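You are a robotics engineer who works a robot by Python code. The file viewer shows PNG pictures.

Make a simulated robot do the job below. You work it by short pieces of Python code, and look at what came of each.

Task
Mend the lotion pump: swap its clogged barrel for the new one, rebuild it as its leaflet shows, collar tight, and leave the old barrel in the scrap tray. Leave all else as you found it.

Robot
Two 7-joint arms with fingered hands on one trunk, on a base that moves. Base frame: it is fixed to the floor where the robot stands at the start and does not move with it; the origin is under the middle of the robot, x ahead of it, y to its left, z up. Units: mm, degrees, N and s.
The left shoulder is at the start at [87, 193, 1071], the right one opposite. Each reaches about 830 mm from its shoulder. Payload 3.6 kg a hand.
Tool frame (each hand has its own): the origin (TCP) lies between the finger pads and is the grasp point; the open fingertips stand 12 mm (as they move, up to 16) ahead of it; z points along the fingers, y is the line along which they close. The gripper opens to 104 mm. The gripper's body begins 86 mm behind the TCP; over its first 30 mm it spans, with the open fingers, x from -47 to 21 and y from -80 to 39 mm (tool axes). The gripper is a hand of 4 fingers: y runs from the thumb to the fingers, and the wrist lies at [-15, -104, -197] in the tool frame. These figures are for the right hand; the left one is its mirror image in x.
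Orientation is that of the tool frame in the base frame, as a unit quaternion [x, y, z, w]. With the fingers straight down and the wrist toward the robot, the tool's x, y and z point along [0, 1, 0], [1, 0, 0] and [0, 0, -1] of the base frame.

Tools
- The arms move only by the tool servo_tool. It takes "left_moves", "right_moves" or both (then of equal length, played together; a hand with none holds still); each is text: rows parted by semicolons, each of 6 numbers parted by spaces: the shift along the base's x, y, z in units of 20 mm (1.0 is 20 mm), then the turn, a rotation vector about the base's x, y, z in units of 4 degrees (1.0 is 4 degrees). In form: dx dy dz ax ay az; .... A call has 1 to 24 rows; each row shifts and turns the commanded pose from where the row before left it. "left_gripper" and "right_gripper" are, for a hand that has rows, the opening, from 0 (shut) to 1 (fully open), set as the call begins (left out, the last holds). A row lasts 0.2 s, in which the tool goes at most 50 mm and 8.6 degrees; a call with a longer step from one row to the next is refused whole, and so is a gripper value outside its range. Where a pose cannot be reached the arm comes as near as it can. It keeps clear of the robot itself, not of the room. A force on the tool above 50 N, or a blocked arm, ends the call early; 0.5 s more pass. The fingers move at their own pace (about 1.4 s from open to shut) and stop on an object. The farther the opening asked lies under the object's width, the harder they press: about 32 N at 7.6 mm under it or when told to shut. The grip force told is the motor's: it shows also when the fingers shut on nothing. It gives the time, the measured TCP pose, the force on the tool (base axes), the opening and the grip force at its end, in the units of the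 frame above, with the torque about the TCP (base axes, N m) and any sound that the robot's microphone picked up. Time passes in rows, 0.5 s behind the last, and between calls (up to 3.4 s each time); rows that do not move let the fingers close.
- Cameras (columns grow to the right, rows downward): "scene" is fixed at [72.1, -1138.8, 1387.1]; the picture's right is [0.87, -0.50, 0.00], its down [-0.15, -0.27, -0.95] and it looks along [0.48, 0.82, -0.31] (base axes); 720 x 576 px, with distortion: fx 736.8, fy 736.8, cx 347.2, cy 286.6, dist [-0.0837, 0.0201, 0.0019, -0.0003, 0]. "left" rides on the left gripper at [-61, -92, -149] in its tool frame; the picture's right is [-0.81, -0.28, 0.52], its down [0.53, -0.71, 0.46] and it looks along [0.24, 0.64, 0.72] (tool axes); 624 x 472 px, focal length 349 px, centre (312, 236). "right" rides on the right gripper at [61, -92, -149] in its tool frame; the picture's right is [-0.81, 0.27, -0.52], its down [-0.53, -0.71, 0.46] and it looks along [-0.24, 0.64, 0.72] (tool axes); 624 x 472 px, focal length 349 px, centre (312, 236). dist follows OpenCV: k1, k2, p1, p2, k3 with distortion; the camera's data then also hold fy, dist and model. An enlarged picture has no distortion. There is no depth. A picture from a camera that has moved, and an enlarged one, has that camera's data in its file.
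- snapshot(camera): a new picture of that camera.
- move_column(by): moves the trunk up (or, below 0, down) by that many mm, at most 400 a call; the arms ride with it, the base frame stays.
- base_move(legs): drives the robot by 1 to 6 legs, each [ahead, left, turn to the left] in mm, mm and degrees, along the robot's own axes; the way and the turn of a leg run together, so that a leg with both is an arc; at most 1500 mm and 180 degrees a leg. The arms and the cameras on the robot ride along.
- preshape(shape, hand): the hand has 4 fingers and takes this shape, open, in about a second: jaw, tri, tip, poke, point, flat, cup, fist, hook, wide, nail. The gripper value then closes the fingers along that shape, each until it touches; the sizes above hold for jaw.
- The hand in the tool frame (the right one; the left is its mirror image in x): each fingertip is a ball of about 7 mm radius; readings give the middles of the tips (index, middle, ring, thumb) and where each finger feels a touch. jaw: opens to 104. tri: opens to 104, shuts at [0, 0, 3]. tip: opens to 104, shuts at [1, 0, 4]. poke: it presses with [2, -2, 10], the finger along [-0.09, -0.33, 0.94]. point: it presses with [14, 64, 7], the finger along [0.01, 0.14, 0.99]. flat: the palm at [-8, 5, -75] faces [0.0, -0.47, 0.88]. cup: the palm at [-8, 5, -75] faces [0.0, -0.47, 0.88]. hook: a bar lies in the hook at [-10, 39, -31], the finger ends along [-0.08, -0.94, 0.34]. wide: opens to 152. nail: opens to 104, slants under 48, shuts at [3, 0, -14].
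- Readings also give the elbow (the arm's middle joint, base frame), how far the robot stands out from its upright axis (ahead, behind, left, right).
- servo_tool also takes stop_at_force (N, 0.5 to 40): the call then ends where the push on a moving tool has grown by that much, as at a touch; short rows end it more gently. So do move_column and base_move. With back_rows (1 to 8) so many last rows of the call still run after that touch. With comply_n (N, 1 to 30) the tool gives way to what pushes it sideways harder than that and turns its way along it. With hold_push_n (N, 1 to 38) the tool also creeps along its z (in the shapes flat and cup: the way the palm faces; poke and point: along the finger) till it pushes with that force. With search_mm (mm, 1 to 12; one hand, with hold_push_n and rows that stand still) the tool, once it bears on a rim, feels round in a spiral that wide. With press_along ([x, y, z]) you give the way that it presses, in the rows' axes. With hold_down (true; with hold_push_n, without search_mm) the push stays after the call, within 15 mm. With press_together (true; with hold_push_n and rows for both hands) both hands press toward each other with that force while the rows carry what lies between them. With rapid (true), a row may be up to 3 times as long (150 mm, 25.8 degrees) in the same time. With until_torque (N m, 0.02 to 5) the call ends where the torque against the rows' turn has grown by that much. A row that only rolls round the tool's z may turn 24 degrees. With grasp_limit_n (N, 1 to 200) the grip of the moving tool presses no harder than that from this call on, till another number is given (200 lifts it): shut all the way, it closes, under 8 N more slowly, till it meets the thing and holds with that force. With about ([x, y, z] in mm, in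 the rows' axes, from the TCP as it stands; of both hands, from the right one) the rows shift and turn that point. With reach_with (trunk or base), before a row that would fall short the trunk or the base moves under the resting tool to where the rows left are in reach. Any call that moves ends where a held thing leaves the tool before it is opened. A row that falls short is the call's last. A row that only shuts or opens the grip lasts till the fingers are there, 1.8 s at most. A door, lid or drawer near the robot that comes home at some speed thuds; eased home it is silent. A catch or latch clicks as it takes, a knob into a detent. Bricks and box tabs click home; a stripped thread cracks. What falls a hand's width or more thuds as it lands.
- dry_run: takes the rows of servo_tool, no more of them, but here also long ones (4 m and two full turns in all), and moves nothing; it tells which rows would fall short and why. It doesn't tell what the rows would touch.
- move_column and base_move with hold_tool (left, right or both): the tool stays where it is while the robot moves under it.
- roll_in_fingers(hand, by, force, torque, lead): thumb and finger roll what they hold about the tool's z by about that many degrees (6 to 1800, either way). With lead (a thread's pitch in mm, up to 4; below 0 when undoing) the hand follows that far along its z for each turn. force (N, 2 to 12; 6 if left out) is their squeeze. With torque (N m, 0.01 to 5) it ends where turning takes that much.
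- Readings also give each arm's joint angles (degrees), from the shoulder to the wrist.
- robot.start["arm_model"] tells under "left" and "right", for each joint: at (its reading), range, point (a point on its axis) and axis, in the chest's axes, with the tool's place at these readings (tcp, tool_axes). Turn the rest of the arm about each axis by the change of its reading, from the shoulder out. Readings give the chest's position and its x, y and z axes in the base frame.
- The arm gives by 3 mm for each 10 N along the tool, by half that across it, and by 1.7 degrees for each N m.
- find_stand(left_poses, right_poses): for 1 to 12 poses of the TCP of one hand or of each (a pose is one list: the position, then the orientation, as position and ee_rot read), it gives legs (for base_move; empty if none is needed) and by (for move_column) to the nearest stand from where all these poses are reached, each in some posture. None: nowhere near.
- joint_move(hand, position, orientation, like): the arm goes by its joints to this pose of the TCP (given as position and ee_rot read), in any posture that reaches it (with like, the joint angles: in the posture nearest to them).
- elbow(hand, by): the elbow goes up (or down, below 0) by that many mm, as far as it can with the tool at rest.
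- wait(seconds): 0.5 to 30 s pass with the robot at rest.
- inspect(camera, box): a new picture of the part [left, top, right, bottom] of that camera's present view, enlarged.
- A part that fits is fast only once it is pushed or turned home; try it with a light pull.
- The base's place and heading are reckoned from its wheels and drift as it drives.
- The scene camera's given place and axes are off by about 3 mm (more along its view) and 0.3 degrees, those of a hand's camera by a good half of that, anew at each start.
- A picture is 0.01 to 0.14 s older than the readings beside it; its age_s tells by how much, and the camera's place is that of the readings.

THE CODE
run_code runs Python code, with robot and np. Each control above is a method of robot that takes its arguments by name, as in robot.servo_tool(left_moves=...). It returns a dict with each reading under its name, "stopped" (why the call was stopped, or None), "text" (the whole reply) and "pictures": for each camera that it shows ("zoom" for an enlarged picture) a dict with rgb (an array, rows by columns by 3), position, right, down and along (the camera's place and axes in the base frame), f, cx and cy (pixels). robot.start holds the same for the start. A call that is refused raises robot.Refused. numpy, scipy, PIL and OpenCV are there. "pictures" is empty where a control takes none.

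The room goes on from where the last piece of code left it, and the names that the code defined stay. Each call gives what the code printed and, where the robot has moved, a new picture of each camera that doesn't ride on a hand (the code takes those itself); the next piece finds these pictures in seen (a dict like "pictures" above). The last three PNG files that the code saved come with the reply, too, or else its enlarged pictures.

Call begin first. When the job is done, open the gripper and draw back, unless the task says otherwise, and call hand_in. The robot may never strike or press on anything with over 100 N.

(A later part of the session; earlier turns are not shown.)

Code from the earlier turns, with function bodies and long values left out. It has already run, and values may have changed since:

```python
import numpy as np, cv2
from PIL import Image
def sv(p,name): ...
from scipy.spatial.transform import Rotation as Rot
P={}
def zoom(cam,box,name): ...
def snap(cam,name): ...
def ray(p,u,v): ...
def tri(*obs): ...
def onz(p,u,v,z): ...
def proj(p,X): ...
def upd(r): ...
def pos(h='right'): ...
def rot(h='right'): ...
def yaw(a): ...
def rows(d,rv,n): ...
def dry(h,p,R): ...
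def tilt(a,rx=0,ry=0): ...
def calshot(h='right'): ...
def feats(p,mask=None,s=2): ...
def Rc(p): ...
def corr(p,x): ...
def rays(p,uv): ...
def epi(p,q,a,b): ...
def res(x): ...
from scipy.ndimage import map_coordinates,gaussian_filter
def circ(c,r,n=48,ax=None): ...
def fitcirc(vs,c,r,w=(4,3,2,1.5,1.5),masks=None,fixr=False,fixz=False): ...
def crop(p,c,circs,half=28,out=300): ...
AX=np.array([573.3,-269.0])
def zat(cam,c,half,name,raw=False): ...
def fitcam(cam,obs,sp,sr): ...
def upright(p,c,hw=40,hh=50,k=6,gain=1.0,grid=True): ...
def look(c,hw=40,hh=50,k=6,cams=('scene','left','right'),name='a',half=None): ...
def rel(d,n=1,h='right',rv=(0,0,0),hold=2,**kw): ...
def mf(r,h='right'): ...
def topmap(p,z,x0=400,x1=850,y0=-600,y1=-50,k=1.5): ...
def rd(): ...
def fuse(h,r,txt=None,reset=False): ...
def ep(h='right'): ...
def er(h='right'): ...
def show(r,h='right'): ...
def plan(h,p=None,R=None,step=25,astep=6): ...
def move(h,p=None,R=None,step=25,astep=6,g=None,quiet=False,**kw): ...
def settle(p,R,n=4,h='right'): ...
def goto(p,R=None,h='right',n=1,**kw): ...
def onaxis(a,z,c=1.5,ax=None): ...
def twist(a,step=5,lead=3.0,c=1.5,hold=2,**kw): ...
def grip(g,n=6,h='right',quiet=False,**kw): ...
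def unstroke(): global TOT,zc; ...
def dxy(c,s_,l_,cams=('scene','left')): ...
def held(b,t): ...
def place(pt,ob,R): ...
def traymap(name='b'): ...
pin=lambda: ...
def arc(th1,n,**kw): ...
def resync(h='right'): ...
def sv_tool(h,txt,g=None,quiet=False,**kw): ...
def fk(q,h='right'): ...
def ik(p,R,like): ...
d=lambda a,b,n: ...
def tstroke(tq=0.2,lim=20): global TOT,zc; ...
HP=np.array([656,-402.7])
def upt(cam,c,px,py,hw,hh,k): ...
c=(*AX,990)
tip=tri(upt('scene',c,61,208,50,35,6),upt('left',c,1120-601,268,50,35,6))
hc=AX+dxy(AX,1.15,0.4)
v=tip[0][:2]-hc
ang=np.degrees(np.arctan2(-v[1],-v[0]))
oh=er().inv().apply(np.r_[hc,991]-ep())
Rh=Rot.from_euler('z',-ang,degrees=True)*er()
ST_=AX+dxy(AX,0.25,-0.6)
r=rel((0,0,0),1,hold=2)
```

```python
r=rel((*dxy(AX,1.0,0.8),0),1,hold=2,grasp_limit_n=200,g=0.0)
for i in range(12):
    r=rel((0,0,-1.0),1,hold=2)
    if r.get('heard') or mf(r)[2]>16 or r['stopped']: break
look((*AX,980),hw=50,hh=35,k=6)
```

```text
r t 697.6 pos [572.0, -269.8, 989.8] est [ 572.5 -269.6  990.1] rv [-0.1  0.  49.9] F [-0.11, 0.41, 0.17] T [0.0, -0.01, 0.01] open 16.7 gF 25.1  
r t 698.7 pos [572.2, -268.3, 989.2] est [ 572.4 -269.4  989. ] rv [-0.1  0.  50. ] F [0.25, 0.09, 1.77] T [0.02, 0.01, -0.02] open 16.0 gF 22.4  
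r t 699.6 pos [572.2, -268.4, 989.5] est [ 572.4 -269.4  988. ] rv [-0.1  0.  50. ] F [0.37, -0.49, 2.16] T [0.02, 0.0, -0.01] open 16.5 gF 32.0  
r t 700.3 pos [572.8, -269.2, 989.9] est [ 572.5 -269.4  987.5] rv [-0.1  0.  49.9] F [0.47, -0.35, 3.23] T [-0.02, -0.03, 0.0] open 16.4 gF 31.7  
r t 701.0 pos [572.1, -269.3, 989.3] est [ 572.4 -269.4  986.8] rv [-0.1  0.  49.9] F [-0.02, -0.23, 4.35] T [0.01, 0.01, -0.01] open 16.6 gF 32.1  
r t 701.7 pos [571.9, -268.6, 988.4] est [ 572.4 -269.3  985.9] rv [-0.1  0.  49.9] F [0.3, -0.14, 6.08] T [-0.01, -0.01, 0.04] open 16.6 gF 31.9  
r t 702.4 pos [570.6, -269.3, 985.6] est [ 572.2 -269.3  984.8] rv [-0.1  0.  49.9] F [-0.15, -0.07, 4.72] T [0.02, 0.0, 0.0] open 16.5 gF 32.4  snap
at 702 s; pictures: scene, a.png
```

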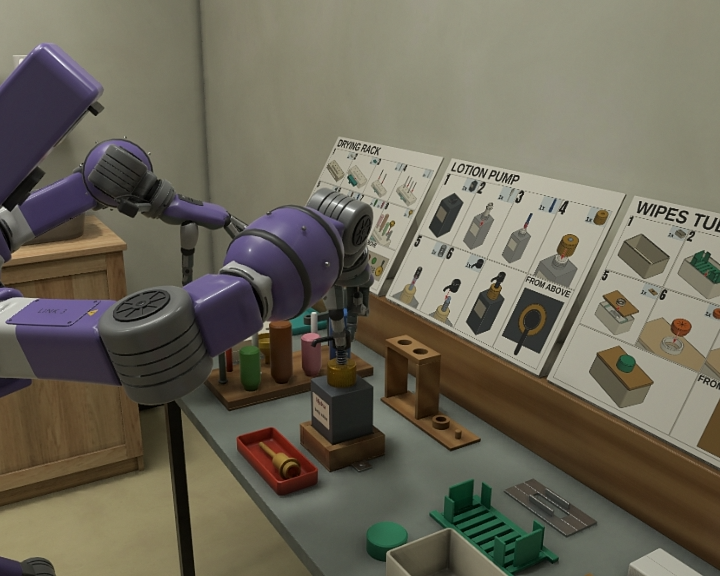

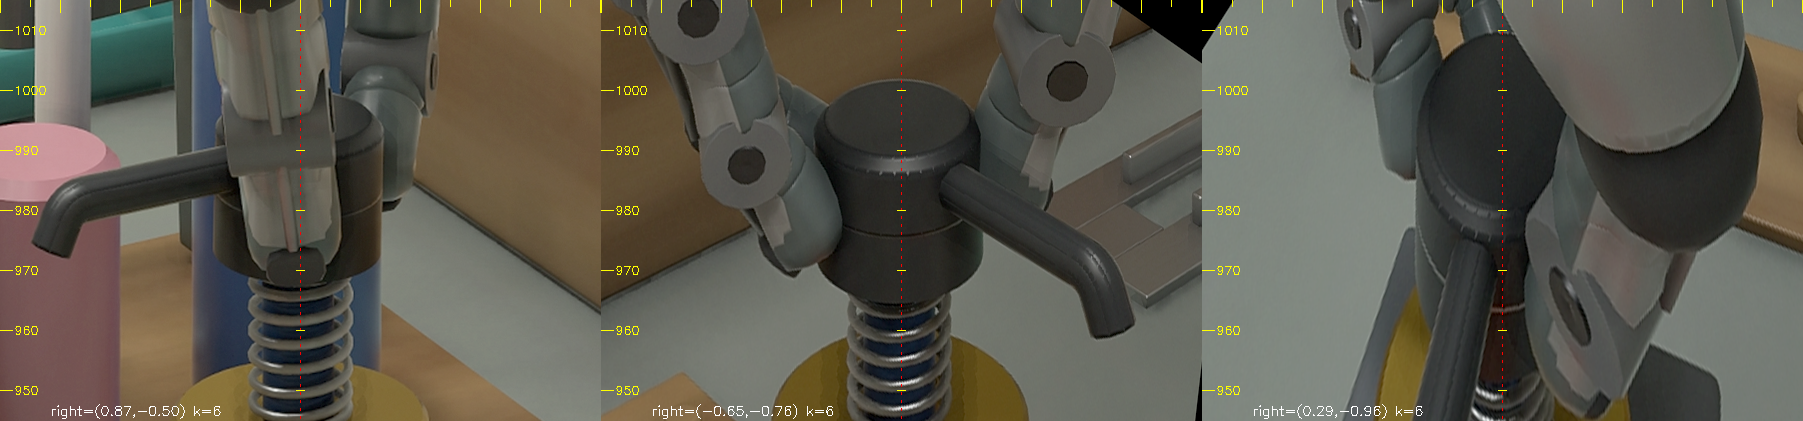

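```python
for i in range(5):
    r=rel((0,0,-1.0),1,hold=2)
    if mf(r)[2]>10: break
zhome=ep()[2]
print('--- light pull')
r=rel((0,0,6),4,hold=2)
for i in range(10):
    r=rel((0,0,0.7),1,hold=2)
    if mf(r)[2]<-1.6 or r.get('heard'): break
print('--- press')
r=rel((0,0,-5),4,hold=2)
for i in range(14):
    r=rel((0,0,-1.0),1,hold=2,quiet=True)
    if mf(r)[2]>10: break
show(r)
look((*AX,980),hw=50,hh=35,k=6)
```

```text
r t 703.2 pos [571.1, -269.5, 985.1] est [ 572.1 -269.3  983.8] rv [-0.1  0.  50. ] F [-0.28, -0.22, 4.58] T [-0.01, -0.02, -0.01] open 16.5 gF 32.0  
r t 704.0 pos [572.5, -270.4, 984.7] est [ 572.1 -269.4  982.9] rv [-0.1  0.  50. ] F [0.17, -0.11, 5.06] T [-0.02, 0.01, 0.02] open 16.6 gF 31.9  
r t 704.6 pos [572.8, -270.5, 984.5] est [ 572.1 -269.4  981.9] rv [-0.1  0.  50. ] F [-0.41, -0.31, 6.73] T [0.02, -0.02, 0.01] open 16.6 gF 32.1  
r t 705.3 pos [572.6, -270.1, 984.3] est [ 572.2 -269.5  981. ] rv [-0.1  0.  50. ] F [-0.26, -0.8, 9.06] T [0.0, 0.01, -0.05] open 16.7 gF 31.6  
r t 706.0 pos [572.8, -270.1, 984.2] est [ 572.2 -269.5  980. ] rv [-0.1  0.  50. ] F [-0.7, -0.85, 10.53] T [0.0, 0.02, -0.03] open 16.7 gF 31.8  
--- light pull
r t 707.3 pos [572.6, -270.4, 984.9] est [ 572.2 -269.6  985.8] rv [-0.1  0.  50. ] F [0.17, -0.04, 1.04] T [0.0, 0.05, 0.0] open 16.6 gF 32.4  
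r t 708.1 pos [572.5, -269.1, 985.6] est [ 572.2 -269.5  986.4] rv [-0.1  0.  50. ] F [-0.9, 0.25, 0.62] T [0.0, 0.07, 0.01] open 16.6 gF 31.6  
r t 708.8 pos [572.2, -269.4, 987.5] est [ 572.2 -269.5  987.2] rv [-0.1  0.  50. ] F [-0.44, 0.35, -0.18] T [0.04, 0.03, 0.02] open 16.6 gF 31.8  
r t 709.5 pos [572.2, -269.3, 987.5] est [ 572.2 -269.5  987.9] rv [-0.1  0.  50. ] F [-0.6, -0.07, -0.35] T [0.01, 0.02, 0.03] open 16.6 gF 32.0  
r t 710.2 pos [572.2, -270.1, 987.3] est [ 572.2 -269.6  988.4] rv [-0.1  0.  50. ] F [0.09, 0.12, 0.11] T [0.01, -0.02, 0.0] open 16.6 gF 31.4  
r t 710.9 pos [572.4, -269.9, 988.8] est [ 572.3 -269.6  989.1] rv [-0.1  0.  50. ] F [0.07, 0.31, -0.21] T [0.01, 0.03, -0.01] open 16.6 gF 32.2  
r t 711.6 pos [572.4, -269.9, 988.9] est [ 572.3 -269.6  989.8] rv [-0.1  0.  50. ] F [0.29, 0.57, -0.11] T [0.02, 0.02, -0.03] open 16.6 gF 31.3  
r t 712.3 pos [572.3, -270.0, 989.1] est [ 572.3 -269.6  990.5] rv [-0.1  0.  50. ] F [-0.65, 0.13, -1.97] T [0.01, 0.03, -0.02] open 16.6 gF 31.8  
--- press
r t 713.6 pos [571.6, -269.1, 985.6] est [ 572.2 -269.5  985.5] rv [-0.1  0.  50. ] F [-0.4, 0.52, -0.11] T [-0.02, 0.05, -0.01] open 16.6 gF 31.9  
r t 718.5 pos [571.9, -270.0, 985.4] est [ 572.1 -269.7  978.9] rv [-0.1  0.  50. ] F [0.17, -1.66, 11.32] T [-0.03, 0.0, -0.01] open 16.9 gF 32.1
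at 719 s; pictures: scene, a.png
```

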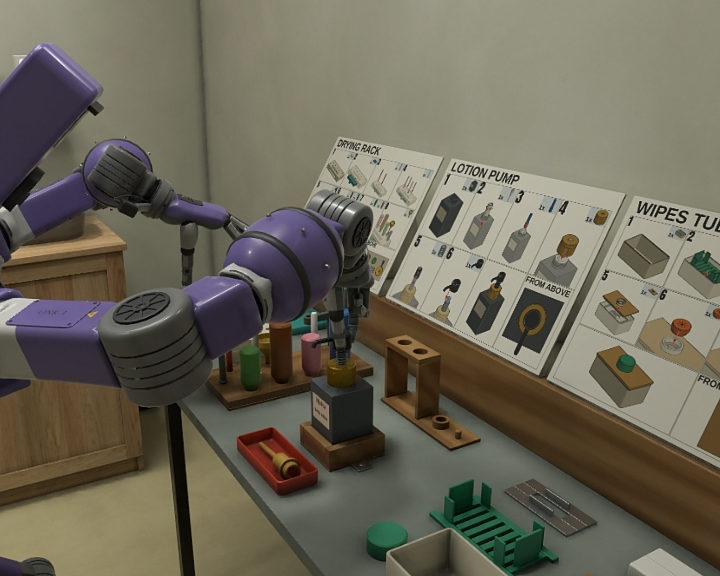

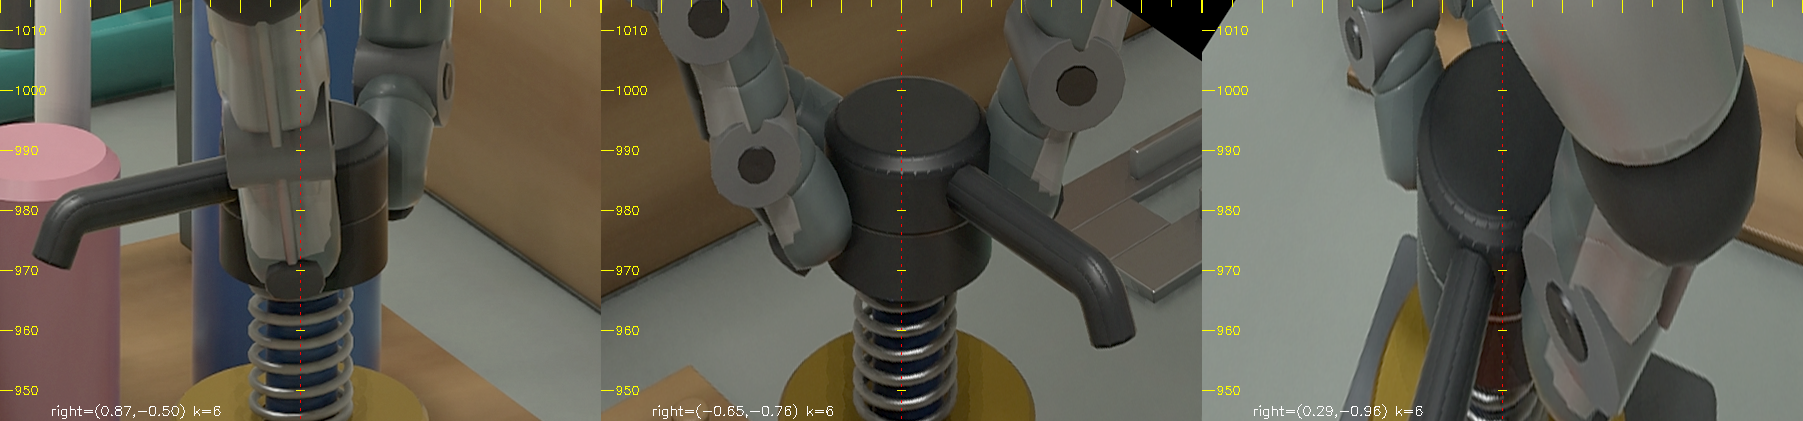

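```python
r=rel((0,0,5),4,hold=2)
r=grip(0.5,7)
r=rel((0,0,70),7)
look((*AX,955),hw=55,hh=50,k=6,name='b',cams=('scene','left'))
r=move('right',(640,-330,1070),yaw(10))
p=zat('right',(*AX,960),70,'top')
Image.fromarray(np.hstack([topmap(p,990,500,640,-340,-200,4),topmap(p,914,500,640,-340,-200,4)])).save('a.png')
```

```text
r t 719.8 pos [571.7, -270.1, 985.8] est [ 572.  -269.7  984. ] rv [-0.1  0.  50. ] F [0.7, -0.88, 4.78] T [-0.01, -0.01, 0.01] open 16.9 gF 31.3  
r t 722.8 pos [571.7, -270.1, 985.9] est [ 572.  -269.7  984. ] rv [-0.1  0.  50. ] F [-0.01, -0.11, 0.37] T [-0.01, 0.01, 0.01] open 52.5 gF 0.1  
  tips [[7.7, 33.1, 4.5], [-9.4, 32.9, 3.5], [-24.2, -7.0, -55.4], [-0.1, -34.5, 3.7]]
r t 724.7 pos [570.6, -269.8, 1052.6] est [ 571.7 -269.7 1053.7] rv [-0.1  0.1 50. ] F [0.29, 0.11, 0.27] T [0.01, 0.0, -0.02] open 52.4 gF 0.1  
r t 726.6 pos [641.0, -328.4, 1070.9] est [ 640.5 -329.1 1070.5] rv [ 0.2 -0.   9.9] F [0.38, -1.0, 0.2] T [0.02, -0.02, -0.01] open 52.7 gF 0.0
at 727 s; pictures: scene, b.png, a.png
```

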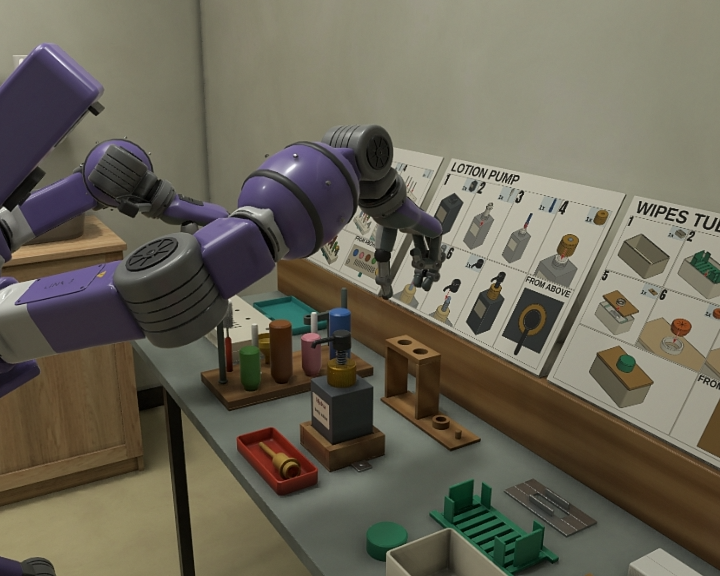

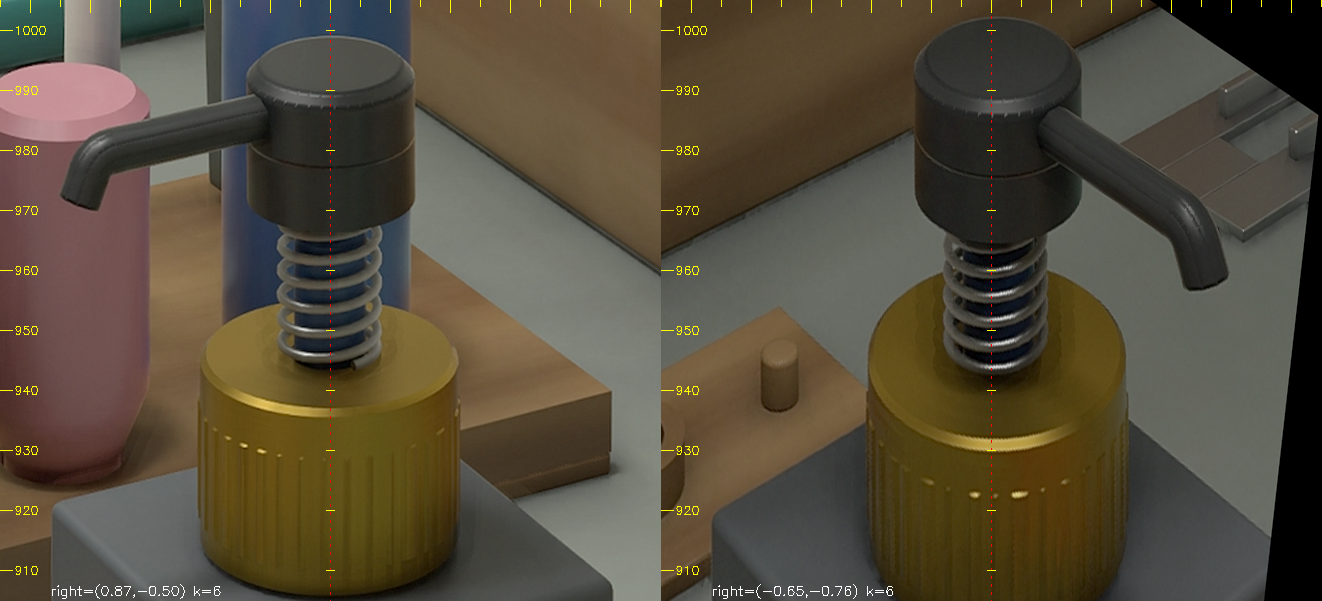

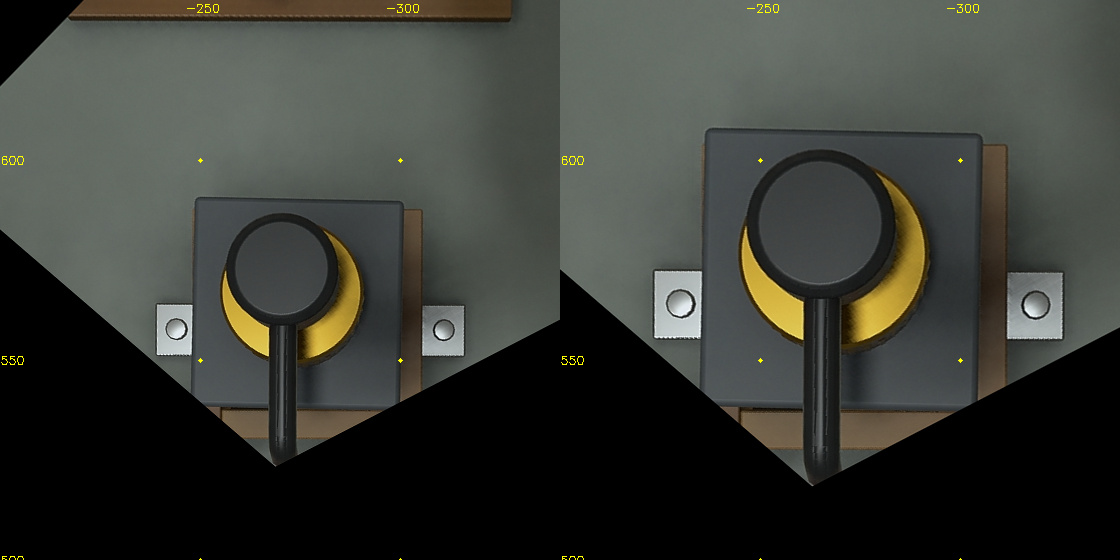

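```python
r=move('right',(450,-390,1110),yaw(0),g=1.0)
r=upd(robot.preshape(shape='jaw',hand='right'))
resync('left')
r=move('left',(470,-10,1070),tilt(0,0,-8))
r=upd(robot.wait(seconds=2))
s1=robot.snapshot(camera='scene')['pictures']['scene']['rgb']; s0=robot.start['pictures']['scene']['rgb']
df=np.abs(gaussian_filter(s1.astype(float),(1,1,0))-gaussian_filter(s0.astype(float),(1,1,0))).max(2)
Image.fromarray(np.hstack([s0,s1,np.repeat((df*4).clip(0,255).astype(np.uint8)[...,None],3,2)])).save('a.png')
zoom('scene',[225,315,490,510],'fin')
```

```text
r t 729.0 pos [449.0, -391.4, 1108.0] est [ 449.4 -390.9 1108.7] rv [-0.1 -0.1 -0.1] F [-0.38, -0.21, -0.29] T [-0.02, 0.02, -0.02] open 103.0 gF 0.0  
l t 731.2 pos [470.4, -10.7, 1068.5] est [ 470.2  -10.4 1069.2] rv [-0.  -8.1  0.2] F [0.1, 0.25, -0.05] T [0.02, -0.04, -0.04] open 103.7 gF 0.1
at 733 s; pictures: scene, fin.png
```

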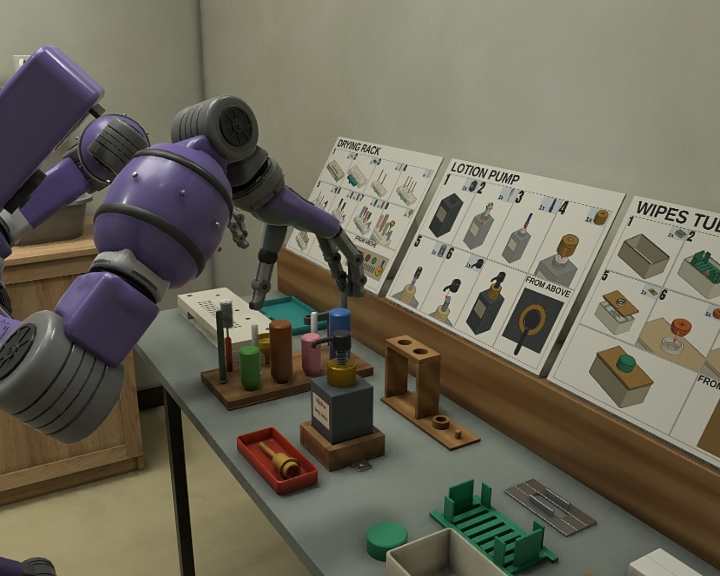

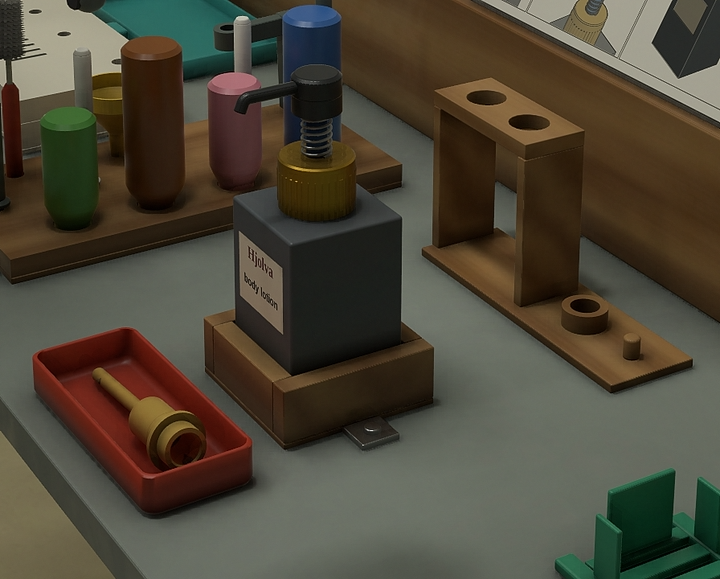

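View /workdir/runs/start0/a.png

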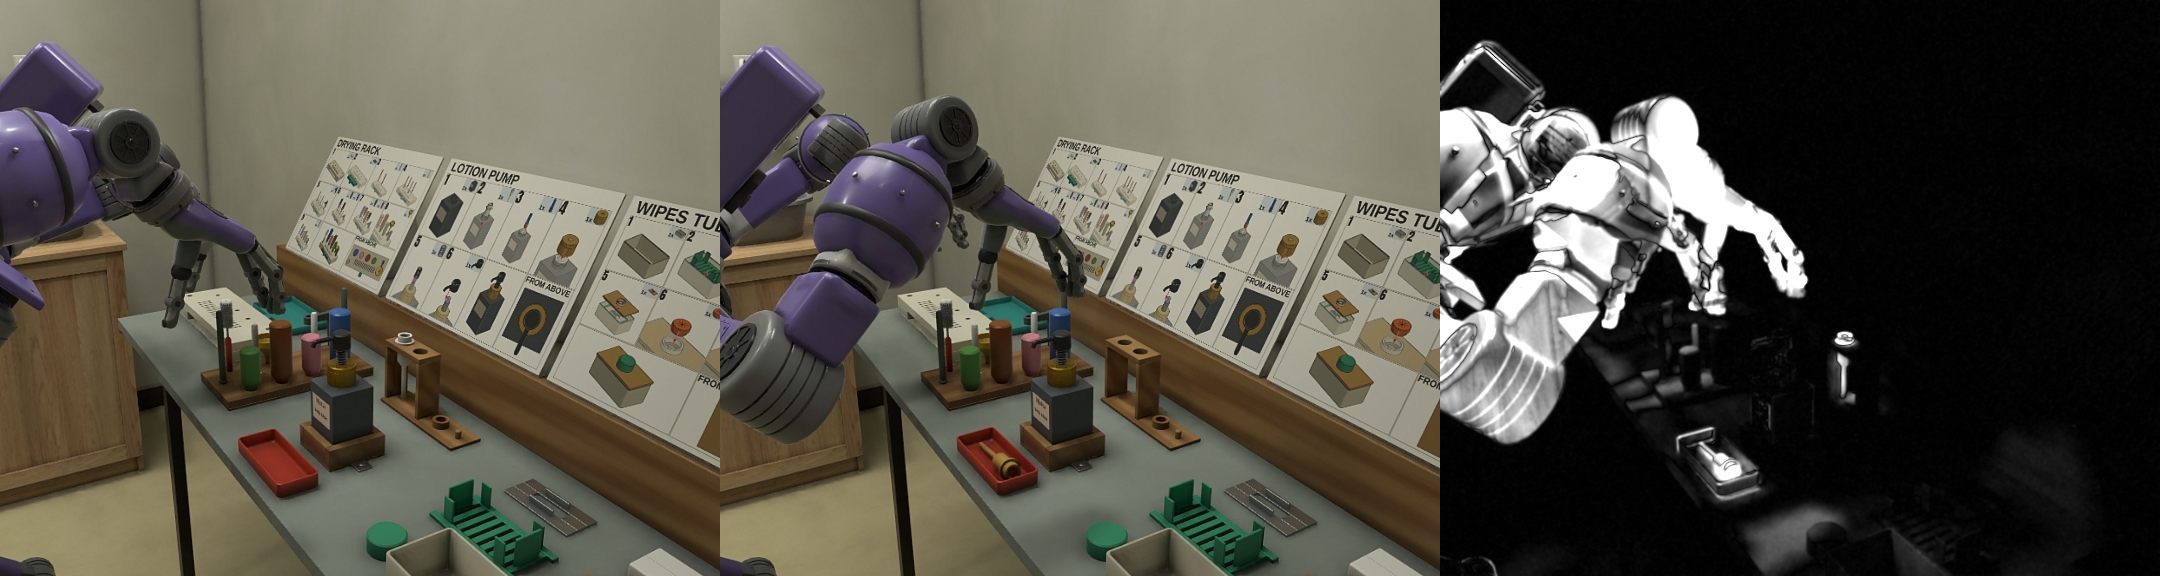

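Request:
hand_in()

```text
Handed in.
```

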